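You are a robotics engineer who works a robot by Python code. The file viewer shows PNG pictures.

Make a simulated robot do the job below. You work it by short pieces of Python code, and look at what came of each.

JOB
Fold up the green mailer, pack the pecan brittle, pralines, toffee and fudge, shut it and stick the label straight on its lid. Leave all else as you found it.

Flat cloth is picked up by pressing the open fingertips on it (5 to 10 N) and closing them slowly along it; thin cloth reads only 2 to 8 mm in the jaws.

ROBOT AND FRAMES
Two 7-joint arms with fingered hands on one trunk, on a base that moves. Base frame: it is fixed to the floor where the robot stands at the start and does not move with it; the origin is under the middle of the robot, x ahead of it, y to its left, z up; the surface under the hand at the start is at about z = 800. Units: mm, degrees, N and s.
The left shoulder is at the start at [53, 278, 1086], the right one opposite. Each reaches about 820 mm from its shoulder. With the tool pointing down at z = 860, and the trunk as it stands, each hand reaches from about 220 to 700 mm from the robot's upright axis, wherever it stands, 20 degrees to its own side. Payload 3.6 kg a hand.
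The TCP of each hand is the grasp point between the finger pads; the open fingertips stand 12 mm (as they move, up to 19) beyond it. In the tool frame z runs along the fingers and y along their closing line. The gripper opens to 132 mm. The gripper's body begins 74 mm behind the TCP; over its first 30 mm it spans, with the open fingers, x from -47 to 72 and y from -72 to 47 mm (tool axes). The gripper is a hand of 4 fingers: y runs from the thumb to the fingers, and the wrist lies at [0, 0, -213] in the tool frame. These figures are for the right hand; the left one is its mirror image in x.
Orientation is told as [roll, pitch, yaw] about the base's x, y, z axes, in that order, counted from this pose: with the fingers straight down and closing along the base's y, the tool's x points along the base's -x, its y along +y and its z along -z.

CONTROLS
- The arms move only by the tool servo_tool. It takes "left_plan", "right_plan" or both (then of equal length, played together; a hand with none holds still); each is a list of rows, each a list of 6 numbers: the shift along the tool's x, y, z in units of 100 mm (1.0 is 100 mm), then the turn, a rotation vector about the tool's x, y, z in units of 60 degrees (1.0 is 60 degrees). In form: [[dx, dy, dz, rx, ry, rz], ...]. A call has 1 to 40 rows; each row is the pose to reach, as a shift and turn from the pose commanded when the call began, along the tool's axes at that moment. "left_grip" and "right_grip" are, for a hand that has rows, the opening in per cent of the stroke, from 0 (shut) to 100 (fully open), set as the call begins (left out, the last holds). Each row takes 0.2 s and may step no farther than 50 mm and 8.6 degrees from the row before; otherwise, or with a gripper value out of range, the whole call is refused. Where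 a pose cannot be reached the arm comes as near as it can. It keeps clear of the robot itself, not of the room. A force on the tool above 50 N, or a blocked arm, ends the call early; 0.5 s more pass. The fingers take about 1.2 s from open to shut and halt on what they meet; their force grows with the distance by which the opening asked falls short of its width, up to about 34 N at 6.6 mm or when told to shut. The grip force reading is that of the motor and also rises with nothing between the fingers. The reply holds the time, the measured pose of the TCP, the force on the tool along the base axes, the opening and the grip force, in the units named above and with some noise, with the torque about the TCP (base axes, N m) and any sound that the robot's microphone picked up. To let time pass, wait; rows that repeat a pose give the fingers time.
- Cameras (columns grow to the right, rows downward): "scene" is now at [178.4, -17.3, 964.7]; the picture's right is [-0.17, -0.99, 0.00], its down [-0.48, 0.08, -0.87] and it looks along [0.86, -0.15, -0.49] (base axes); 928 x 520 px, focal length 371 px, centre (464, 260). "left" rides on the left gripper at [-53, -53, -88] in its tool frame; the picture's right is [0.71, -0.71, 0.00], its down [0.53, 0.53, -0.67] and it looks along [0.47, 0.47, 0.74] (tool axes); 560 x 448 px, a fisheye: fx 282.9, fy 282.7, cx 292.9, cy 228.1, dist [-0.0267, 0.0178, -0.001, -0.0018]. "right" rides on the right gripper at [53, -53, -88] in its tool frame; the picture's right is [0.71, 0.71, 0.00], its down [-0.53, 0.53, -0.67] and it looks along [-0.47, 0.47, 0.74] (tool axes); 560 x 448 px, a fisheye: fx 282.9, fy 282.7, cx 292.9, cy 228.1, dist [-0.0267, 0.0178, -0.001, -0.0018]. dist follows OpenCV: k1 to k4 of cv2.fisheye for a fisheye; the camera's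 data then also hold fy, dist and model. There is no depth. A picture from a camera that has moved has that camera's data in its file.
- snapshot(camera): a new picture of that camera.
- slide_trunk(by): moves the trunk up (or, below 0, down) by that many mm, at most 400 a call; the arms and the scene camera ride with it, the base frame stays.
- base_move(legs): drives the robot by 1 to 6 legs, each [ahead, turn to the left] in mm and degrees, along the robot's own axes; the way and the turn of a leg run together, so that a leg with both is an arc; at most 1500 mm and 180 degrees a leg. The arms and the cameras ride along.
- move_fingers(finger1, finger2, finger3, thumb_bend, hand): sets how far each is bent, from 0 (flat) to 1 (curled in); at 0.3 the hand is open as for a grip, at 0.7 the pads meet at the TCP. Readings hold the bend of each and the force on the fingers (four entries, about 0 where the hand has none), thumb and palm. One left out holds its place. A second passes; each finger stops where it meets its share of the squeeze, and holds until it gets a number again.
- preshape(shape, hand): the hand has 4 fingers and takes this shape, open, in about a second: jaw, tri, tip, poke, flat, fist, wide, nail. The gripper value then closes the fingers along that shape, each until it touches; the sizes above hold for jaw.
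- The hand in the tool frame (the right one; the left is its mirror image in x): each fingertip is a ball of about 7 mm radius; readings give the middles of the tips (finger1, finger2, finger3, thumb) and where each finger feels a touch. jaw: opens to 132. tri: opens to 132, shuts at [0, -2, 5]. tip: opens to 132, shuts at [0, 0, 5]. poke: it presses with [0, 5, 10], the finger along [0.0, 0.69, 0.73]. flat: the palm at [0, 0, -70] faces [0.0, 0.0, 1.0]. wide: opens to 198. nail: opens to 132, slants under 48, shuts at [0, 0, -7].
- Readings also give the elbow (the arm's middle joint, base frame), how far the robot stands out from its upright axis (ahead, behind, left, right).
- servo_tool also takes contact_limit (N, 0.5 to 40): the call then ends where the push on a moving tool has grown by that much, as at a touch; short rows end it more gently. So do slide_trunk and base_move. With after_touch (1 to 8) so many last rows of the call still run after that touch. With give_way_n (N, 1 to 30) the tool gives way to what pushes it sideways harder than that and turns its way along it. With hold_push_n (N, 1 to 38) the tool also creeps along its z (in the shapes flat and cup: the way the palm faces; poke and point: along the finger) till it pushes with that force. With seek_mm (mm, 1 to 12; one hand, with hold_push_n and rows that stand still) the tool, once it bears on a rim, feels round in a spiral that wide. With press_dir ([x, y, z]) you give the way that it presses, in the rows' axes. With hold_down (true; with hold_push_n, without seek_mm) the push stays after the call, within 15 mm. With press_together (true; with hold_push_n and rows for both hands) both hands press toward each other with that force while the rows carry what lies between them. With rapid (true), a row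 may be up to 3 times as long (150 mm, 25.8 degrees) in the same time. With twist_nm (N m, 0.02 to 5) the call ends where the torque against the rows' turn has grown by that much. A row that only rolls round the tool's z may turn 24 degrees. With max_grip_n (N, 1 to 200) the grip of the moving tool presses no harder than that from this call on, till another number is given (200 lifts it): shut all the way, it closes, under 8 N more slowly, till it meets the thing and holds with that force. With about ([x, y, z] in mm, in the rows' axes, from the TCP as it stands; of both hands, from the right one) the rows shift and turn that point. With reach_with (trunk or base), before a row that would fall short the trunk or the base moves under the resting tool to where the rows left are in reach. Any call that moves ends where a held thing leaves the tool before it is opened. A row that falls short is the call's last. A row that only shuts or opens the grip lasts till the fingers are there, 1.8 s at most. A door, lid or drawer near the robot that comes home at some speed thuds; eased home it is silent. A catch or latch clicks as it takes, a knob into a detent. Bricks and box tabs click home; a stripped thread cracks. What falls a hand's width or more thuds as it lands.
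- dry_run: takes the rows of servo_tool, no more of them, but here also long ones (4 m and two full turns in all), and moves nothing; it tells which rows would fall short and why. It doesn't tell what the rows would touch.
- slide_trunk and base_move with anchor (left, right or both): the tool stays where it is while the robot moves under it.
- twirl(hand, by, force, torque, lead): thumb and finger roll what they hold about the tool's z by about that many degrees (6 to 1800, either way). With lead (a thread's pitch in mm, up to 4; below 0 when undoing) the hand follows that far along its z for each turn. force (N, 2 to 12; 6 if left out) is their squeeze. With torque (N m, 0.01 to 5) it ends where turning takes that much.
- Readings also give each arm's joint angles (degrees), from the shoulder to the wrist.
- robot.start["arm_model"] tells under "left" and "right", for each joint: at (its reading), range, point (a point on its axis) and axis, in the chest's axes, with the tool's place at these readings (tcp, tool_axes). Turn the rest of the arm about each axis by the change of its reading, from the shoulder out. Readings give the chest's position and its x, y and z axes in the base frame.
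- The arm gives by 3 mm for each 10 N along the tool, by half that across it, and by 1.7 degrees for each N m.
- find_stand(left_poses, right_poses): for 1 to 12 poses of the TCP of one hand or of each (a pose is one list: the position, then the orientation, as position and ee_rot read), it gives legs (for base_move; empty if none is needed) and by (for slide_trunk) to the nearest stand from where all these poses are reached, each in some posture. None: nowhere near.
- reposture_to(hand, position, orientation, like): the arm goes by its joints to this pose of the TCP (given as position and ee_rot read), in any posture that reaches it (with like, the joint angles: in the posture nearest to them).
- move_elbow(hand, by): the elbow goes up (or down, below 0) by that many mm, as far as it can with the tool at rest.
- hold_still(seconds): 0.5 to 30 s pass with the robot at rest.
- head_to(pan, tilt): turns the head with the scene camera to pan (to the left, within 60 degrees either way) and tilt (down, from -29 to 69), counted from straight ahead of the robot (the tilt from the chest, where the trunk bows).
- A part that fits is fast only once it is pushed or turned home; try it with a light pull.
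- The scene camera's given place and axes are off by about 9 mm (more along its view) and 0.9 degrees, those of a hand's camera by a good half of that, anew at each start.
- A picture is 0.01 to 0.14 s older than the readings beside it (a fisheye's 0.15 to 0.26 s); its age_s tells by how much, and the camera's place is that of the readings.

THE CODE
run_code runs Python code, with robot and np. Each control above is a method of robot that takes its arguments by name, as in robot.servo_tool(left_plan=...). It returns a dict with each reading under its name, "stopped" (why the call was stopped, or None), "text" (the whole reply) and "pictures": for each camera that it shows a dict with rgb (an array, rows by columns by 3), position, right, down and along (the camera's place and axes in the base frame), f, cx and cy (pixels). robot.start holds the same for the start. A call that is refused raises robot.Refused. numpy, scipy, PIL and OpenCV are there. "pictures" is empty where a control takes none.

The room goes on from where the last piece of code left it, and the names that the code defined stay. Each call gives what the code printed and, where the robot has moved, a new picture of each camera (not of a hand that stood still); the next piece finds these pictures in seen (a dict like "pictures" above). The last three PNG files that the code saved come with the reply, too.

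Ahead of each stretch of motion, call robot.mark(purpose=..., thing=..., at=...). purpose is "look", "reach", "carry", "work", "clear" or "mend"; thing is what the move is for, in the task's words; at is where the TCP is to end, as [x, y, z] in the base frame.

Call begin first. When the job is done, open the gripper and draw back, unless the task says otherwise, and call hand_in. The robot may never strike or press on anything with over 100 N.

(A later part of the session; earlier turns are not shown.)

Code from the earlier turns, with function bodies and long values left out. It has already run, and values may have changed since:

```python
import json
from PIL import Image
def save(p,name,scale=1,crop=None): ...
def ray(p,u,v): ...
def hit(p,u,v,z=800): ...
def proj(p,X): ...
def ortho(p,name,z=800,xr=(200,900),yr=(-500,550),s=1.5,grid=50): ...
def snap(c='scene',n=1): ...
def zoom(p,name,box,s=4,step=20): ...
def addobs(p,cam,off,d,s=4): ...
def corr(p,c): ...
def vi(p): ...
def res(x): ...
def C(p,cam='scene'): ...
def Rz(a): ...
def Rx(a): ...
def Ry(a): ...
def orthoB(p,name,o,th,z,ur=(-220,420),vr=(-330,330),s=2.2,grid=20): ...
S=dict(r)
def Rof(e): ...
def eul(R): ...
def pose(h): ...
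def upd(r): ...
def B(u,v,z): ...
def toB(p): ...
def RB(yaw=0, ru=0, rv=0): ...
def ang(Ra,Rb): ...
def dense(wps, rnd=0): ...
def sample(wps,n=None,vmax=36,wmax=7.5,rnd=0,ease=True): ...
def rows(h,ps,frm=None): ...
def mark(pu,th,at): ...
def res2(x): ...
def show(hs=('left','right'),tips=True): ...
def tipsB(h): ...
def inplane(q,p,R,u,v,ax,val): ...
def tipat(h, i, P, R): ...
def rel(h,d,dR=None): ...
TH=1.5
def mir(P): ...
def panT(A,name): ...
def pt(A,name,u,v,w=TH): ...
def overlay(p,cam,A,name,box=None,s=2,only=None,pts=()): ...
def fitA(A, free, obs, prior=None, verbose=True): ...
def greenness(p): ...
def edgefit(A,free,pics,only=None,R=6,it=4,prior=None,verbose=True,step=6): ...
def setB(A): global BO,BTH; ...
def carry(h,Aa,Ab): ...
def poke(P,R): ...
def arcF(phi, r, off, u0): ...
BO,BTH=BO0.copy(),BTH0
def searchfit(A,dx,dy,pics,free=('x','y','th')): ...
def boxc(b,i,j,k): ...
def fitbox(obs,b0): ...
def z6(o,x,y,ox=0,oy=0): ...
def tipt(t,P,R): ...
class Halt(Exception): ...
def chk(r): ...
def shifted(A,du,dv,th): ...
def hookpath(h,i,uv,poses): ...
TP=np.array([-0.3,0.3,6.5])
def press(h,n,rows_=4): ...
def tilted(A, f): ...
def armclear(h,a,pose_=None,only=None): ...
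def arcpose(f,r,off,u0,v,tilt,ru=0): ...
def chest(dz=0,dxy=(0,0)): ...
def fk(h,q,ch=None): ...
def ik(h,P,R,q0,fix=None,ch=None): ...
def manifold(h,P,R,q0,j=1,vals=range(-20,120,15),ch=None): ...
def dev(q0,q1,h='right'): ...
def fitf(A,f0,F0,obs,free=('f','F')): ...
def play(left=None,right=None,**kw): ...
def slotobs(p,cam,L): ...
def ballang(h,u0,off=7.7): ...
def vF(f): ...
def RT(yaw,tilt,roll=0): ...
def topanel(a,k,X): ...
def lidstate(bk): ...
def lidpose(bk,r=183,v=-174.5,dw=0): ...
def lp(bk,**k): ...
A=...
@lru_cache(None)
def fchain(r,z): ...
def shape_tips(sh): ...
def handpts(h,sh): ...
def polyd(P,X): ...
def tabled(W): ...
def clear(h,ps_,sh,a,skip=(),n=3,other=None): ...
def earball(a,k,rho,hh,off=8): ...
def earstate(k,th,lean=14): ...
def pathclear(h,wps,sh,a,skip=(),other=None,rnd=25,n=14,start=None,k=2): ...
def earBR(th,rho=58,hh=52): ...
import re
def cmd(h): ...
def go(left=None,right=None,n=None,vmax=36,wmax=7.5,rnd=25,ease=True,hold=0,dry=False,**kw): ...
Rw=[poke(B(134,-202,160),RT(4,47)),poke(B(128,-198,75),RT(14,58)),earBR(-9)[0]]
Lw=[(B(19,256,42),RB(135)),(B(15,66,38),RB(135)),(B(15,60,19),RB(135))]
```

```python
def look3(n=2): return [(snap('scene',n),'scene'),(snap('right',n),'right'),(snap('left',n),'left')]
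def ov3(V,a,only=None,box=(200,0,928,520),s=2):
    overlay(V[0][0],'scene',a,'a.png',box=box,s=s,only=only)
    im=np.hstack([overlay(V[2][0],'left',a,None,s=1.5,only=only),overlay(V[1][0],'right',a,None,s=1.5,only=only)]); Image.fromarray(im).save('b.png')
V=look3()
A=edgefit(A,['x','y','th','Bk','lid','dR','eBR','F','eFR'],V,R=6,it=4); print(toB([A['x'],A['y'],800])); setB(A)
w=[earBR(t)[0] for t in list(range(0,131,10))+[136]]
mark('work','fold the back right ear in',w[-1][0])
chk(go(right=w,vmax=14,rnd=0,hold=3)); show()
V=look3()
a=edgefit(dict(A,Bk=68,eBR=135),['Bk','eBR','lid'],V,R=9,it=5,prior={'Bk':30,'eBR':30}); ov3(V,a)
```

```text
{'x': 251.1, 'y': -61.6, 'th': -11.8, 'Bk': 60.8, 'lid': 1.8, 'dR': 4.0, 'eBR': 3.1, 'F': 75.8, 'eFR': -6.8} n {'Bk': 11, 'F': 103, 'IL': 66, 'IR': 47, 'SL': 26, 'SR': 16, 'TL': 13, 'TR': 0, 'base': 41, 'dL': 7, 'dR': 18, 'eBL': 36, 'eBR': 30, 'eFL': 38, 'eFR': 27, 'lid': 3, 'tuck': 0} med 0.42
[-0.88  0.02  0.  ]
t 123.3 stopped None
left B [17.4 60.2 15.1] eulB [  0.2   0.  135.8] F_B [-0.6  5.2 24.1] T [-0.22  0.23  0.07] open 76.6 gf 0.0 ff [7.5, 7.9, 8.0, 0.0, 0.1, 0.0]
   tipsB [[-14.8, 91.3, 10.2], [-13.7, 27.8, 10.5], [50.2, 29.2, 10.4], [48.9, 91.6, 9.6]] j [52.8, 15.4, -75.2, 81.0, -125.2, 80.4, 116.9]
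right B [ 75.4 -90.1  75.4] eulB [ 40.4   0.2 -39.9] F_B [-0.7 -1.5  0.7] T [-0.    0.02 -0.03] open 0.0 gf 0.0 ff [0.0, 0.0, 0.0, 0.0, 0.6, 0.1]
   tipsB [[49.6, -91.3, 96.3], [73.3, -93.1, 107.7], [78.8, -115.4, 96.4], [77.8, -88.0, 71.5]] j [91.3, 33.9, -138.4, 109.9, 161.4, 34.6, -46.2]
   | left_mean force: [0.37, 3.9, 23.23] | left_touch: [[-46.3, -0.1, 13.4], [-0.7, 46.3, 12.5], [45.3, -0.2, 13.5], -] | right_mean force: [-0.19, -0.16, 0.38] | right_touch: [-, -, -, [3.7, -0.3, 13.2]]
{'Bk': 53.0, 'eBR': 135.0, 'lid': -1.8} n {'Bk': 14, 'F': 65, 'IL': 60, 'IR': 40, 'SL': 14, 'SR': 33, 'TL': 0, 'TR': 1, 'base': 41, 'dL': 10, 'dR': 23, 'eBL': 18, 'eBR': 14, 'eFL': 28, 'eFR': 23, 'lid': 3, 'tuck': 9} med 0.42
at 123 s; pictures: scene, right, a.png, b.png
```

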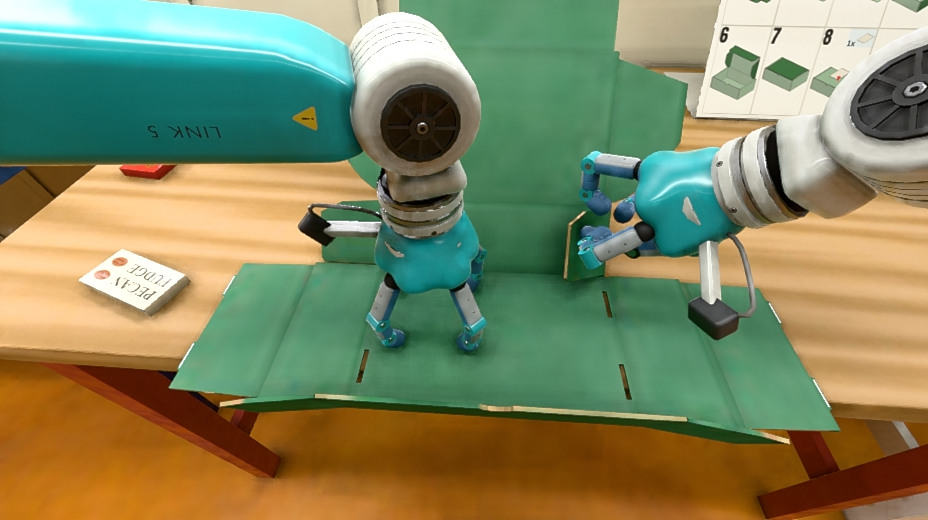

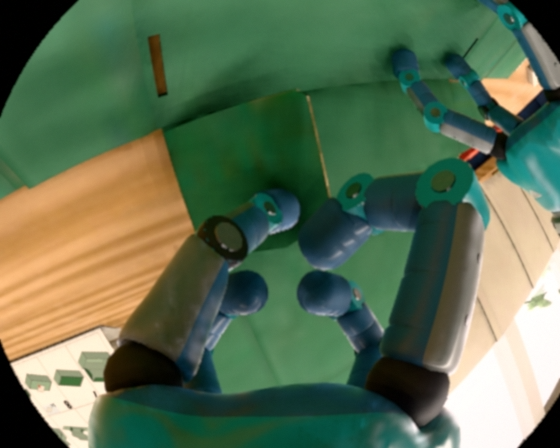

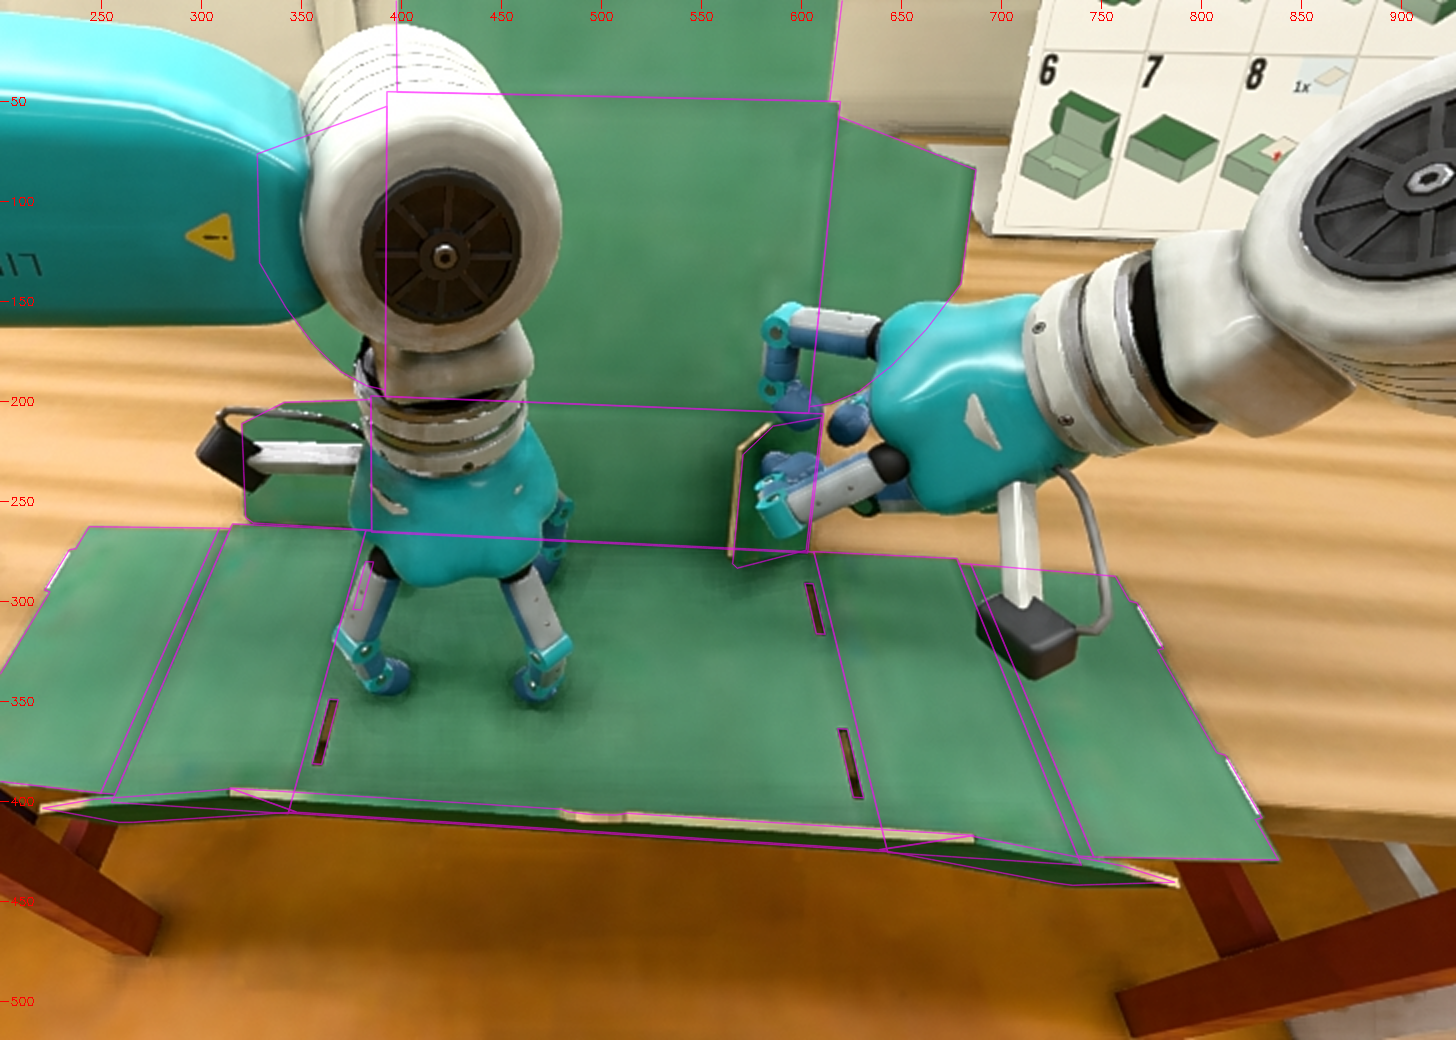

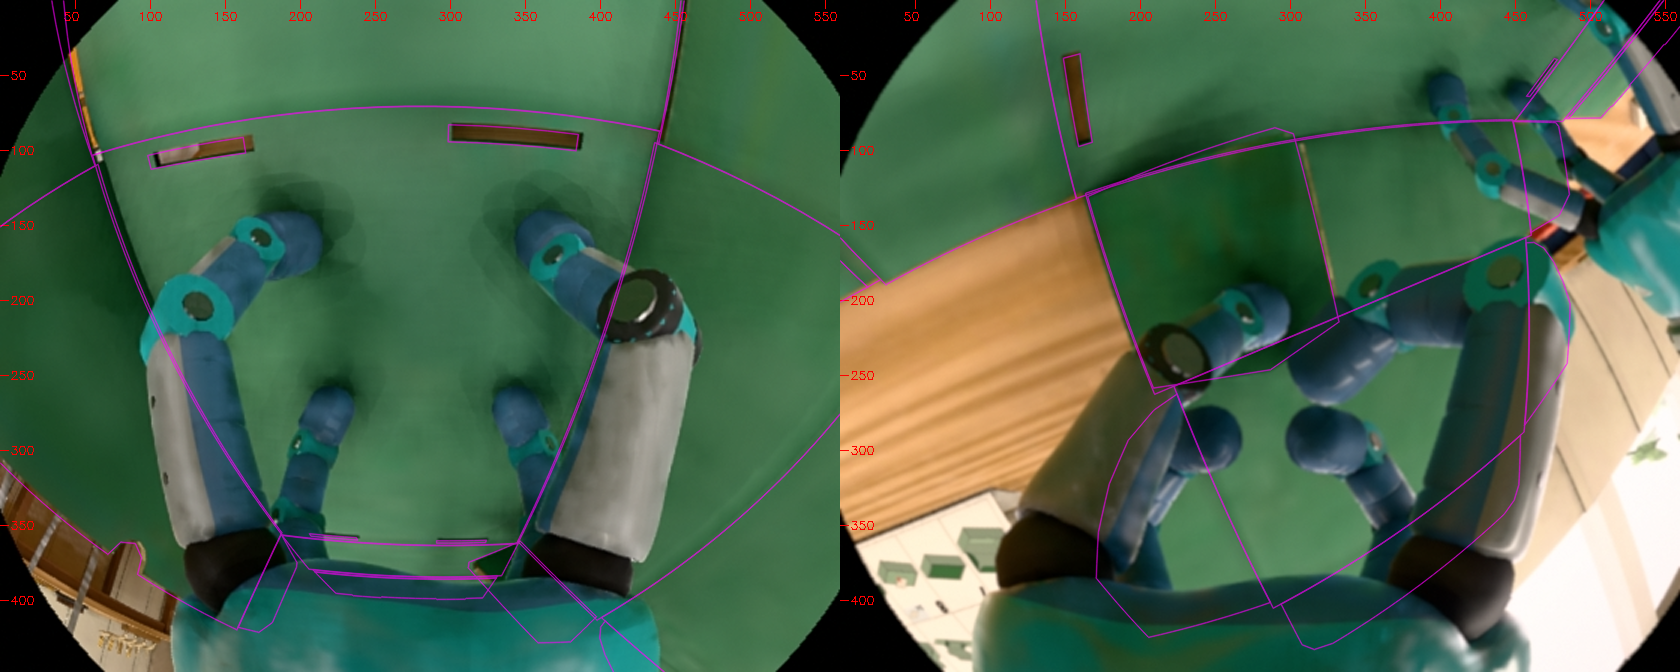

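```python
zoom(V[0][0],'a.png',(540,190,640,300),8,10); zoom(V[1][0],'b.png',(150,70,350,270),5,10)
```

```text
at 123 s; pictures: a.png, b.png
```

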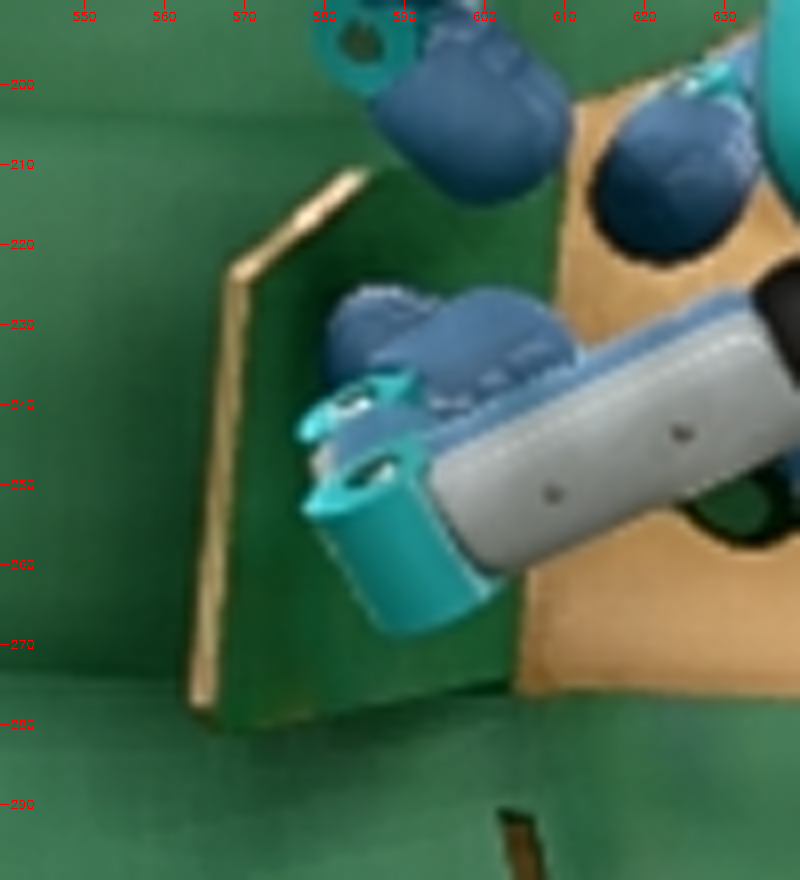

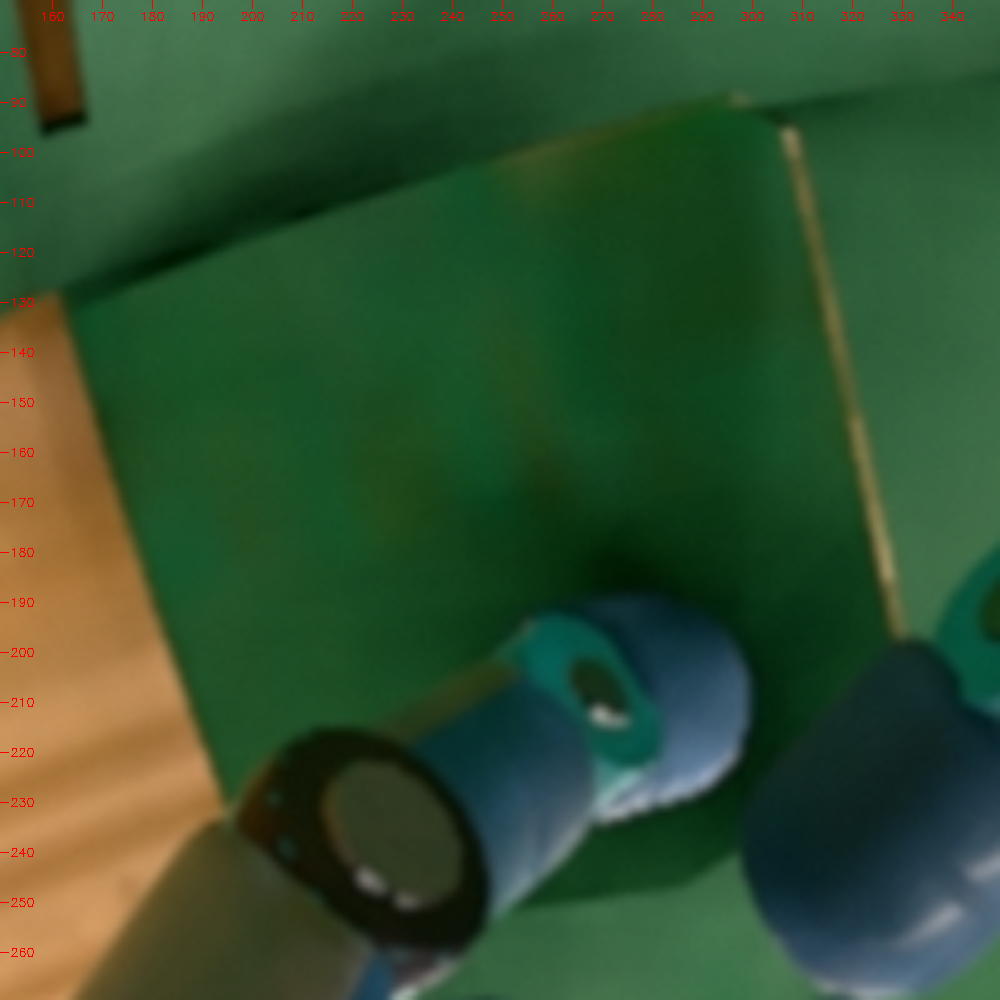

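```python
obs=[(V[0][0],'scene','eBR',139,-197.5,569,224),(V[0][0],'scene','eBR',152,-172.5,584,211.5),(V[0][0],'scene','eBR',87,-197.5,564.5,278),
(V[1][0],'right','eBR',87,-197.5,308,96),(V[1][0],'right','eBR',152,-172.5,287,247)]
a2=fitA(a,['eBR'],obs); a2=fitA(a,['eBR','Bk'],obs)
print(toB(S['left_elbow']),armclear('left',dict(A,Bk=75),only=['lid','dL','tuck']),clear('left',pose('left'),58,dict(A,Bk=75),skip=[('tip','base'),('tip','table'),('f','base'),('f','table')],n=5))
print(topanel(a2,'eBR',pose('right')[0]+pose('right')[1]@TP))
```

```text
{'eBR': 137.3} res [-0.1  3.   0.9  1.4 -0.5  1.2 -2.7 -1.8  1.2 -2.4]
{'eBR': 137.1, 'Bk': 51.4} res [-0.1  1.5  0.6  0.4 -0.2 -0.1 -2.2  1.3 -0.1 -1.7]
[-93.96 318.01 296.  ] (41, 'lid') [(20.2, 'Bk', 'f2l2'), (26.4, 'SL', 'f3l2'), (29.0, 'eBL', 'f3l1'), (35.9, 'lid', 'f2l0'), (41.3, 'dL', 'f3l0')]
[ 133.78 -180.63   -7.46]
at 123 s; pictures: none, as the robot has not moved
```

```python
A=dict(A,Bk=60,eBR=76,F=76.3,eFR=-7,lid=1,dR=5)
def earFR(th,rho=57,hh=53):
    a=earstate('eFR',th,13); yaw=np.interp(th,[0,60,140],[-18,0,25]); tilt=np.interp(th,[0,60,140],[45,42,32])
    return poke(earball(a,'eFR',rho,hh),RT(yaw,tilt)),a
Lh=pose('left')
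for th in (-17,-7,10,30,60,90,120,138):
    ps_,a=earFR(th); print(th,round(a['F']),toB(ps_[0]+ps_[1]@TP).round(0),clear('right',ps_,'poke',a,skip=[('tip3','eFR')],other=('left',Lh,58),n=4))
Rw=[poke(B(52,-108,80),RT(-35,40)),poke(B(10,-130,95),RT(-28,42)),poke(B(-85,-178,100),RT(-20,44)),poke(B(-122,-182,88),RT(-18,45)),earFR(-19)[0]]
pathclear('right',Rw,'poke',A,n=14,k=2,other=('left',Lh,58))
arc=[earFR(t)[0] for t in list(range(-7,135,10))+[138]]
print(go(right=Rw+arc,dry=True))
```

```text
-17 76 [-116. -175.   46.] [(-0.5, 'eFR', 'f3l2'), (43.0, 'F', 'f1l2'), (50.4, 'SR', 'tip3'), (57.5, 'TR', 'f2l2')]
-7 76 [-107. -179.   49.] [(0.9, 'eFR', 'f3l2'), (44.8, 'F', 'f1l2'), (47.2, 'SR', 'tip3'), (54.0, 'TR', 'f3l2')]
10 87 [ -81. -181.   54.] [(2.6, 'eFR', 'f3l2'), (45.2, 'SR', 'tip3'), (46.9, 'F', 'f1l2'), (48.8, 'TR', 'f3l2')]
30 88 [ -61. -177.   55.] [(3.8, 'eFR', 'f3l2'), (46.0, 'SR', 'tip3'), (47.6, 'F', 'f1l2'), (49.2, 'table', 'tip3')]
60 83 [ -42. -159.   59.] [(5.1, 'eFR', 'f3l2'), (45.5, 'eBR', 'f2l1'), (46.8, 'F', 'f0l2'), (50.4, 'SR', 'tip3')]
90 76 [ -37. -131.   66.] [(5.8, 'eFR', 'f3l2'), (18.0, 'eBR', 'f2l1'), (34.6, 'F', 'f0l2'), (57.1, 'SR', 'tip3')]
120 70 [ -49. -102.   69.] [(5.8, 'eFR', 'f3l2'), (24.6, 'F', 'f0l1'), (41.3, 'eBR', 'f2l1'), (60.3, 'base', 'tip3')]
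138 67 [-61. -86.  67.] [(5.5, 'eFR', 'f3l2'), (19.6, 'F', 'f0l1'), (58.3, 'base', 'tip3'), (61.4, 'table', 'tip3')]
  0 [  61. -102.   80.] [(3.5, 'eBR', 'f2l2'), (30.1, 'dR', 'f2l1')]
  1 [  46. -112.   86.] [(7.8, 'eBR', 'f3l1'), (44.2, 'dR', 'f2l1')]
  2 [  31. -121.   91.] [(14.5, 'eBR', 'f2l2'), (46.5, 'eFR', 'cam')]
  3 [  15. -130.   96.] [(23.0, 'eBR', 'f2l2'), (48.9, 'eFR', 'cam')]
  4 [  -1. -138.   99.] [(35.9, 'eBR', 'f2l2'), (53.5, 'F', 'f0l1')]
  5 [ -18. -147.  101.] [(49.7, 'F', 'f0l1'), (49.7, 'eFR', 'f0l1')]
  6 [ -35. -156.  102.] [(44.2, 'eFR', 'f0l1'), (47.9, 'F', 'f0l1')]
  7 [ -52. -164.  103.] [(40.6, 'eFR', 'f0l2'), (50.1, 'F', 'f0l2')]
  8 [ -68. -173.  103.] [(37.9, 'eFR', 'f3l2'), (52.1, 'F', 'tip3')]
  9 [ -86. -180.  102.] [(26.8, 'eFR', 'tip3'), (50.4, 'F', 'tip3')]
  10 [-104. -184.   99.] [(18.4, 'eFR', 'tip3'), (51.4, 'F', 'tip3')]
  11 [-118. -185.   87.] [(12.7, 'eFR', 'tip3'), (52.0, 'F', 'tip3')]
  12 [-122. -182.   69.] [(9.2, 'eFR', 'tip3'), (51.5, 'F', 'tip3')]
  13 [-120. -179.   50.] [(5.8, 'eFR', 'f2l2'), (42.7, 'F', 'f1l2')]
every row is in reach
right fingertips at the last pose, as now bent (base frame): [[158.0, -156.0, 894.0], [173.0, -136.0, 905.0], [195.0, -148.0, 895.0], [173.0, -135.0, 867.0]]
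at 123 s; pictures: scene
```

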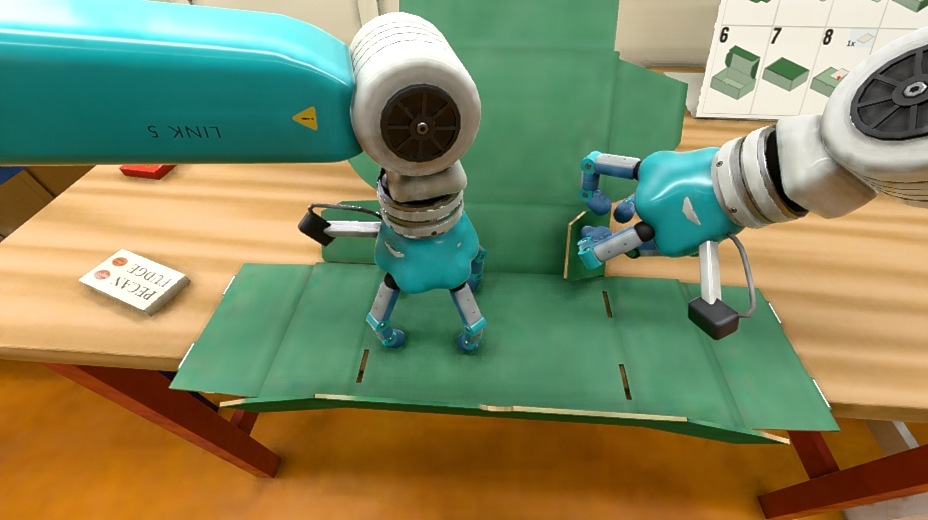

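```python
def play(left=None,right=None,frm=None,**kw):
    PS={h:w for h,w in(('left',left),('right',right)) if w is not None}
    N=max(len(w) for w in PS.values()); PS={h:list(w)+[w[-1]]*(N-len(w)) for h,w in PS.items()}
    k=int(np.ceil(N/40)); m=int(np.ceil(N/k)); frm=frm or {h:cmd(h) for h in PS}
    for i in range(0,N,m):
        r=upd(robot.servo_tool(**{h+'_plan':rows(h,ps[i:i+m],frm[h]) for h,ps in PS.items()},**kw))
        frm={h:ps[min(i+m,N)-1] for h,ps in PS.items()}
        if r['stopped']: break
    return r
s1=sample([pose('right')]+Rw,vmax=26,rnd=18); s2=sample([Rw[-1]]+arc,vmax=14,rnd=0)
print(len(s1),len(s2))
mark('work','fold the front right ear in',arc[-1][0])
chk(play(right=s1+s2+[s2[-1]]*4)); show()
V=look3()
a=edgefit(dict(A,F=67,eFR=138),['Bk','eBR','lid','F','eFR'],V,R=9,it=5,prior={'Bk':30,'eBR':30}); ov3(V,a)
```

```text
13 15
t 130.1 stopped None
left B [17.7 59.6 14.8] eulB [  0.1   0.  135.7] F_B [-2.7  3.6 24.6] T [-0.11  0.2  -0.01] open 77.2 gf 0.1 ff [9.3, 5.9, 9.0, 0.1, 0.0, 0.0]
   tipsB [[-14.5, 90.7, 9.9], [-13.5, 27.2, 10.1], [50.4, 28.5, 10.1], [49.2, 90.8, 9.4]] j [52.9, 15.2, -75.3, 80.7, -125.3, 80.3, 116.8]
right B [-59.9 -90.8  72.7] eulB [32.4 -0.2 24.2] F_B [ 1.3 -1.   0.8] T [ 0.   -0.02  0.02] open 0.0 gf 0.0 ff [0.0, 0.0, 0.1, 0.0, 0.7, 0.0]
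   tipsB [[-71.5, -111.8, 95.7], [-60.3, -89.9, 105.2], [-37.1, -95.9, 96.1], [-60.5, -88.2, 68.4]] j [78.3, 46.5, -117.8, 112.8, 95.1, -18.5, -44.8]
   | left_mean force: [-0.84, 4.44, 24.17] | left_touch: [[-45.9, -0.2, 13.6], [0.1, 46.3, 13.2], [47.6, 0.1, 13.3], -] | right_mean force: [0.49, -0.69, 0.27] | right_touch: [-, -, -, [3.7, 0.2, 12.6]]
{'Bk': 52.7, 'eBR': 71.8, 'lid': -2.0, 'F': 66.6, 'eFR': 139.0} n {'Bk': 3, 'F': 81, 'IL': 46, 'IR': 24, 'SL': 17, 'SR': 15, 'TL': 0, 'TR': 0, 'base': 1, 'dL': 6, 'dR': 35, 'eBL': 14, 'eBR': 16, 'eFL': 26, 'eFR': 20, 'lid': 7, 'tuck': 10} med 0.7
at 130 s; pictures: scene, right, a.png, b.png
```

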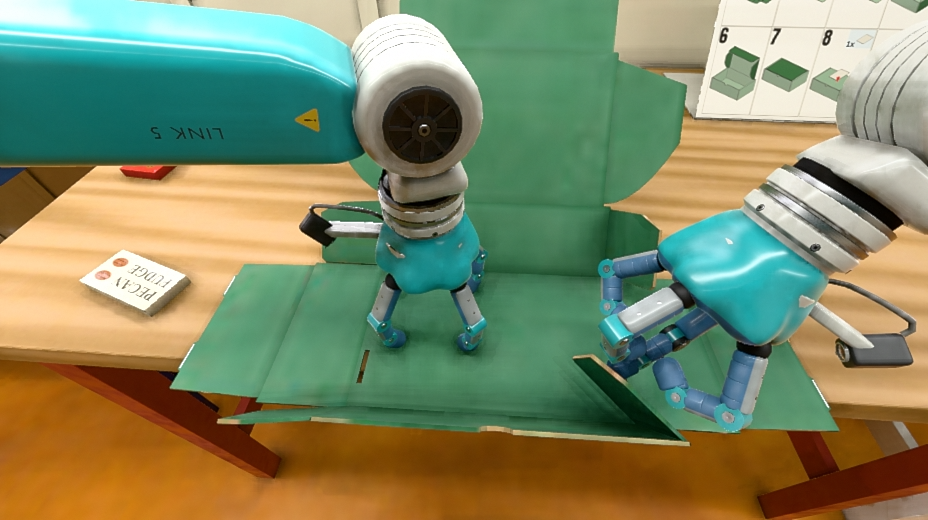

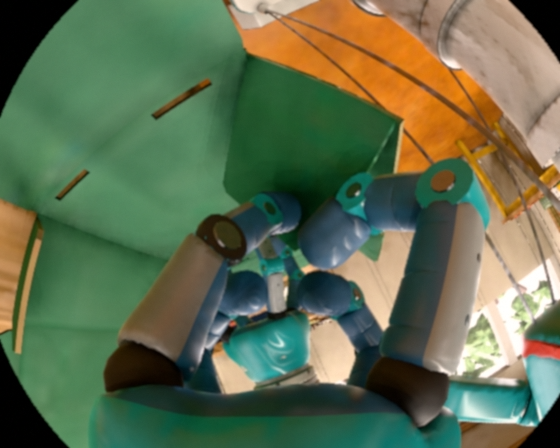

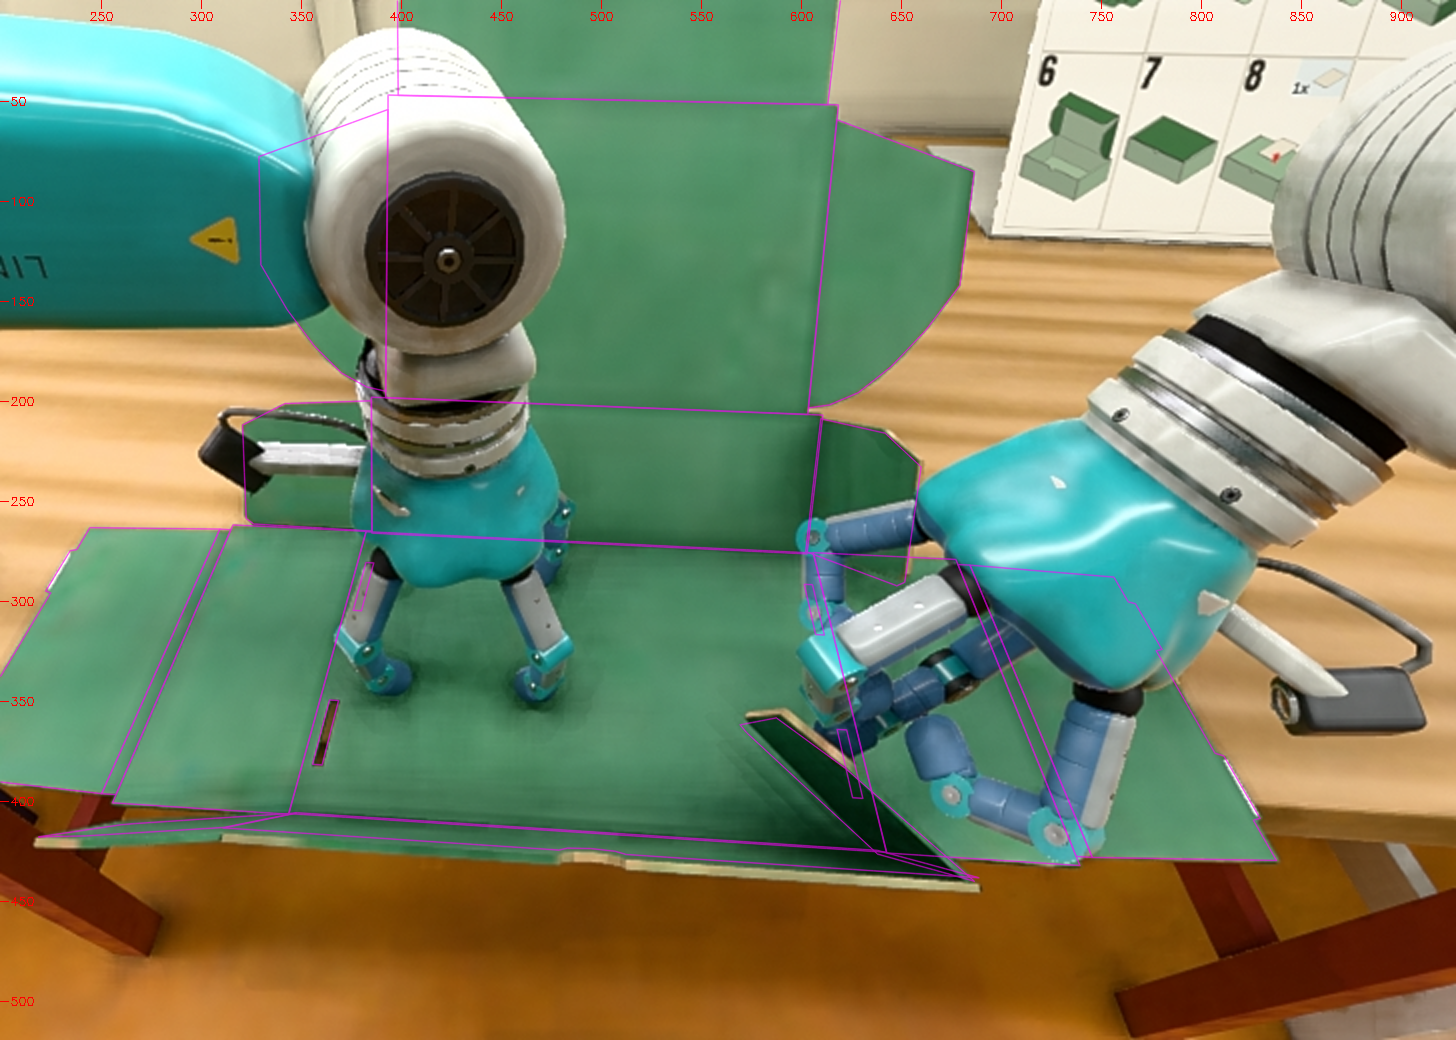

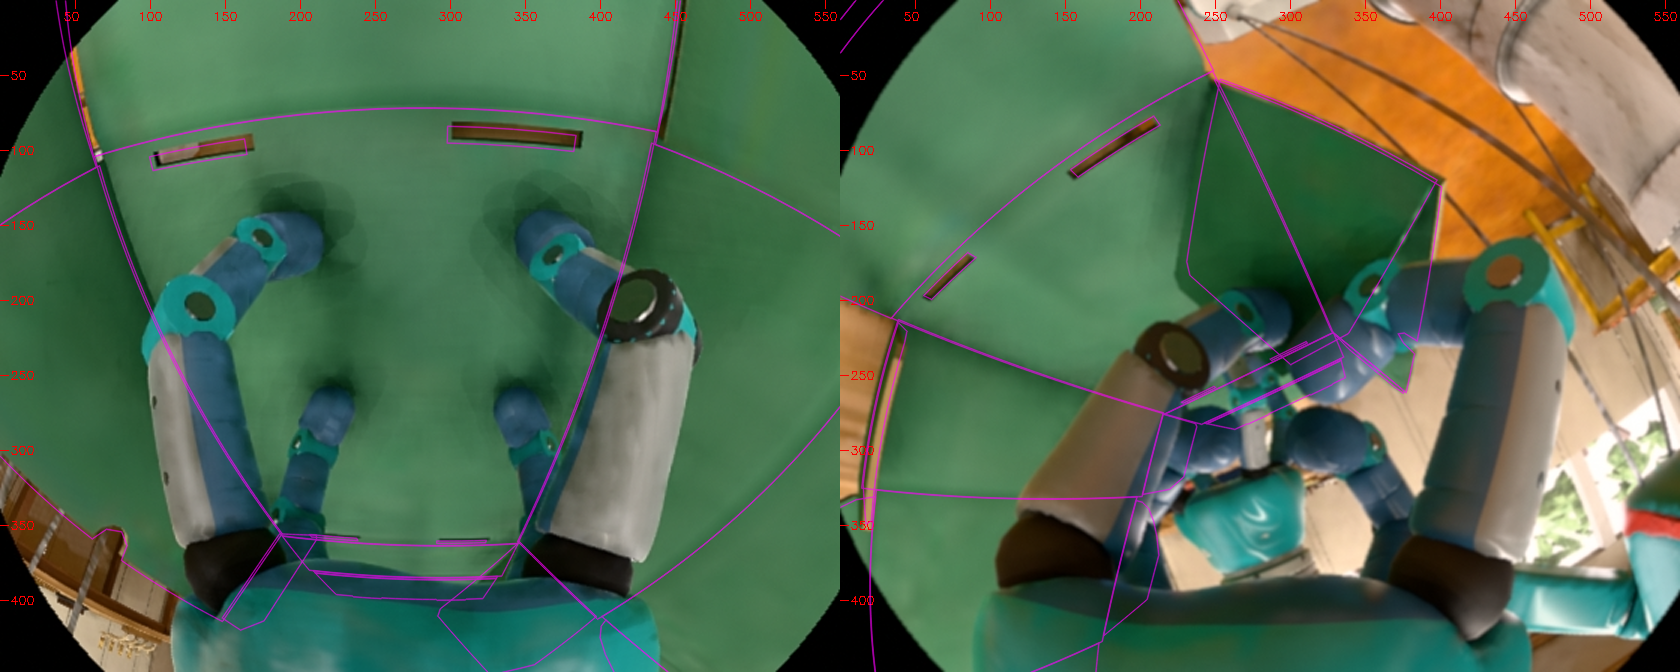

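```python
A=dict(A,Bk=52.7,eBR=72,lid=-1.5,F=70,eFR=74,dR=4)
def earpinch(a,back=0,rho=52,hh=47,lean=15):
    T=panT(a,'eBR'); P=pt(a,'eBR',80.3+hh,-(123.3+rho),TH/2)
    up=T[:3,0]; out=-T[:3,1]; nrm=-T[:3,2]   # along hinge, along ear, outer normal
    z=-(up*np.cos(np.radians(lean))+out*np.sin(np.radians(lean)))
    s_=np.cross(z,nrm); x=(nrm+s_)/2**.5; y=np.cross(z,x); R=np.c_[x,y,z]
    return (P-z*(5+back),R)
G0=earpinch(A); print(toB(G0[0]),eul(Rz(-BTH)@G0[1]),'cam dir',(Rz(-BTH)@G0[1]@np.array([1,-1,0])/2**.5).round(2))
Lh=pose('left')
for b in (70,45,20,0): print(b,toB(earpinch(A,b)[0]).round(0),clear('right',earpinch(A,b),30,A,n=4,other=('left',Lh,58)))
UP=[]
for f in np.linspace(0,1,6):
    a=dict(A,Bk=52.7+f*(90-52.7),eBR=72+f*38,lid=2); g=earpinch(a); UP.append(g)
    print(round(f,1),toB(g[0]).round(0),eul(Rz(-BTH)@g[1]).round(0),clear('right',g,0,a,skip=[('tip','eBR'),('f','eBR')],n=4,other=('left',Lh,58)), clear('left',Lh,58,a,skip=[('tip','base'),('tip','table'),('f','base'),('f','table')],n=2), armclear('left',a,only=['lid','dL','tuck']))
Pm=(B(0,-140,135),RB(45,8,5))
Rw=[poke(B(-42,-108,74),RT(24,30)),poke(B(-18,-128,100),RT(32,20)),Pm]
print(clear('right',Pm,100,A,n=3,other=('left',Lh,58)))
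print(go(right=Rw+[earpinch(A,55),G0]+UP,dry=True))
```

```text
[  71.39 -139.77   72.69] [22.52  6.64 62.81] cam dir [ 0.25 -0.95 -0.19]
70 [  99. -145.  137.] [(22.1, 'dR', 'f3l1'), (43.5, 'eBR', 'tip2'), (45.7, 'lid', 'f2l2'), (61.5, 'Bk', 'tip2')]
45 [  89. -143.  114.] [(15.5, 'dR', 'f3l1'), (22.1, 'eBR', 'tip2'), (38.9, 'lid', 'f2l2'), (44.2, 'Bk', 'tip2')]
20 [  79. -141.   91.] [(9.6, 'dR', 'f3l1'), (11.0, 'eBR', 'tip2'), (32.1, 'lid', 'f2l2'), (32.8, 'Bk', 'f2l2')]
0 [  71. -140.   73.] [(10.5, 'dR', 'f3l0'), (11.0, 'eBR', 'tip2'), (26.8, 'Bk', 'f2l1'), (27.0, 'lid', 'f2l1')]
0.0 [  71. -140.   73.] [23.  7. 63.] [(18.5, 'dR', 'f3l0'), (32.1, 'lid', 'palm'), (34.6, 'Bk', 'f2l1'), (44.0, 'tuck', 'wrist')] [(22.8, 'Bk', 'f2l2'), (27.0, 'SL', 'f3l2')] (70, 'lid')
0.2 [  61. -133.   72.] [14.  6. 55.] [(22.4, 'dR', 'f3l0'), (31.0, 'lid', 'palm'), (33.5, 'Bk', 'f2l1'), (41.8, 'tuck', 'wrist')] [(22.8, 'Bk', 'f2l2'), (27.0, 'SL', 'f3l2')] (61, 'lid')
0.4 [  51. -126.   69.] [ 6.  4. 48.] [(25.9, 'dR', 'f3l1'), (29.9, 'lid', 'f2l1'), (31.3, 'Bk', 'f2l1'), (39.8, 'tuck', 'wrist')] [(22.1, 'Bk', 'f2l2'), (27.0, 'SL', 'f3l2')] (51, 'lid')
0.6 [  42. -119.   65.] [-1.  1. 40.] [(26.6, 'lid', 'f2l1'), (28.3, 'Bk', 'f2l1'), (28.7, 'dR', 'f3l1'), (37.9, 'tuck', 'wrist')] [(20.0, 'Bk', 'f2l2'), (27.0, 'SL', 'f3l2')] (41, 'lid')
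0.8 [  35. -112.   59.] [-7. -4. 33.] [(22.6, 'lid', 'f2l1'), (24.7, 'Bk', 'f2l1'), (27.8, 'dR', 'palm'), (30.5, 'eFR', 'f0l1')] [(17.0, 'Bk', 'f2l1'), (25.4, 'lid', 'wrist')] (31, 'tuck')
1.0 [  30. -105.   53.] [-11. -11.  26.] [(18.1, 'lid', 'f2l1'), (20.5, 'Bk', 'f2l1'), (26.2, 'eFR', 'f0l1'), (26.9, 'dR', 'palm')] [(-3.9, 'lid', 'wrist'), (-3.8, 'tuck', 'wrist')] (1, 'lid')
[(45.3, 'eBR', 'tip3'), (59.7, 'eFR', 'tip0'), (80.1, 'F', 'tip1')]
every row is in reach
right fingertips at the last pose, as now bent (base frame): [[235.0, -171.0, 874.0], [249.0, -148.0, 874.0], [271.0, -162.0, 881.0], [260.0, -170.0, 847.0]]
at 130 s; pictures: scene
```

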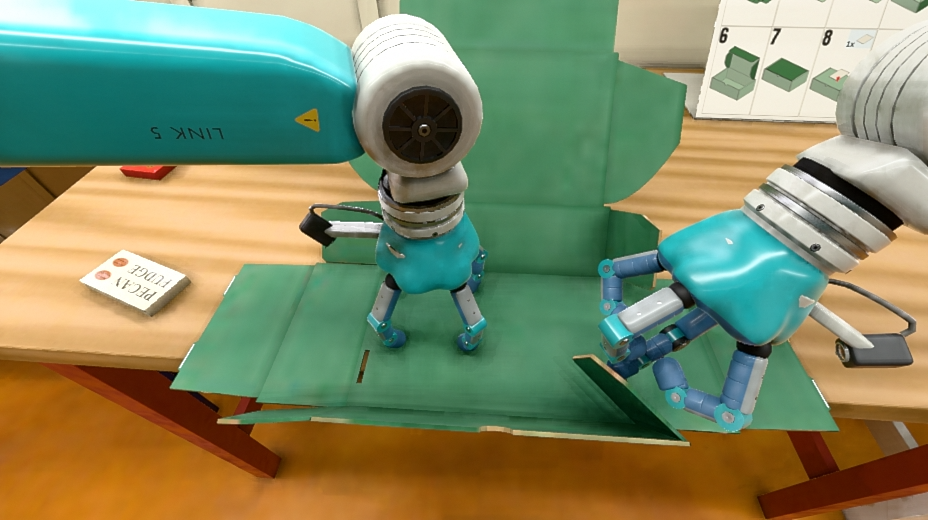

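```python
mark('reach','back right ear',G0[0])
chk(go(right=Rw,vmax=26,rnd=18))
chk(upd(robot.preshape(shape='jaw',hand='right'))); show()
V=look3()
a=edgefit(dict(A,F=72,eFR=74),['x','y','th','Bk','eBR','lid','F','eFR','dR'],V,R=9,it=5,prior={'Bk':30,'eBR':30,'F':30,'eFR':30}); ov3(V,a)
```

```text
t 132.8 stopped None
left B [18.1 59.1 15. ] eulB [ -0.1  -0.1 135.7] F_B [-1.1  2.5 23.8] T [-0.03  0.2   0.  ] open 77.2 gf 0.1 ff [11.1, 3.3, 9.5, 0.1, 0.0, 0.0]
   tipsB [[-14.8, 90.7, 9.1], [-13.1, 26.8, 10.1], [50.8, 28.1, 10.2], [49.6, 90.4, 9.8]] j [52.9, 15.1, -75.3, 80.5, -125.2, 80.4, 116.7]
right B [   0.9 -140.7  134.2] eulB [ 9.4 -2.2 44.4] F_B [ 0.1  1.  -0.3] T [-0.    0.05  0.02] open 128.2 gf 0.0 ff [0.0, 0.0, 0.1, 0.1, 0.0, 0.1]
   tipsB [[-50.9, -189.8, 126.4], [-50.5, -90.2, 140.5], [51.8, -90.3, 132.0], [49.9, -189.8, 116.5]] j [95.9, 47.3, -120.3, 115.9, 91.6, -38.2, -51.1]
   | left_touch: [[-46.7, 0.1, 12.9], [0.4, 45.9, 13.5], [45.9, 0.2, 13.6], -]
{'x': 252.0, 'y': -62.4, 'th': -11.9, 'Bk': 51.7, 'eBR': 73.8, 'lid': -3.2, 'F': 63.0, 'eFR': -145.1, 'dR': 9.5} n {'Bk': 3, 'F': 49, 'IL': 62, 'IR': 48, 'SL': 19, 'SR': 31, 'TL': 1, 'TR': 2, 'base': 3, 'dL': 6, 'dR': 30, 'eBL': 24, 'eBR': 17, 'eFL': 39, 'eFR': 4, 'lid': 2, 'tuck': 23} med 0.8
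at 133 s; pictures: scene, right, a.png, b.png
```

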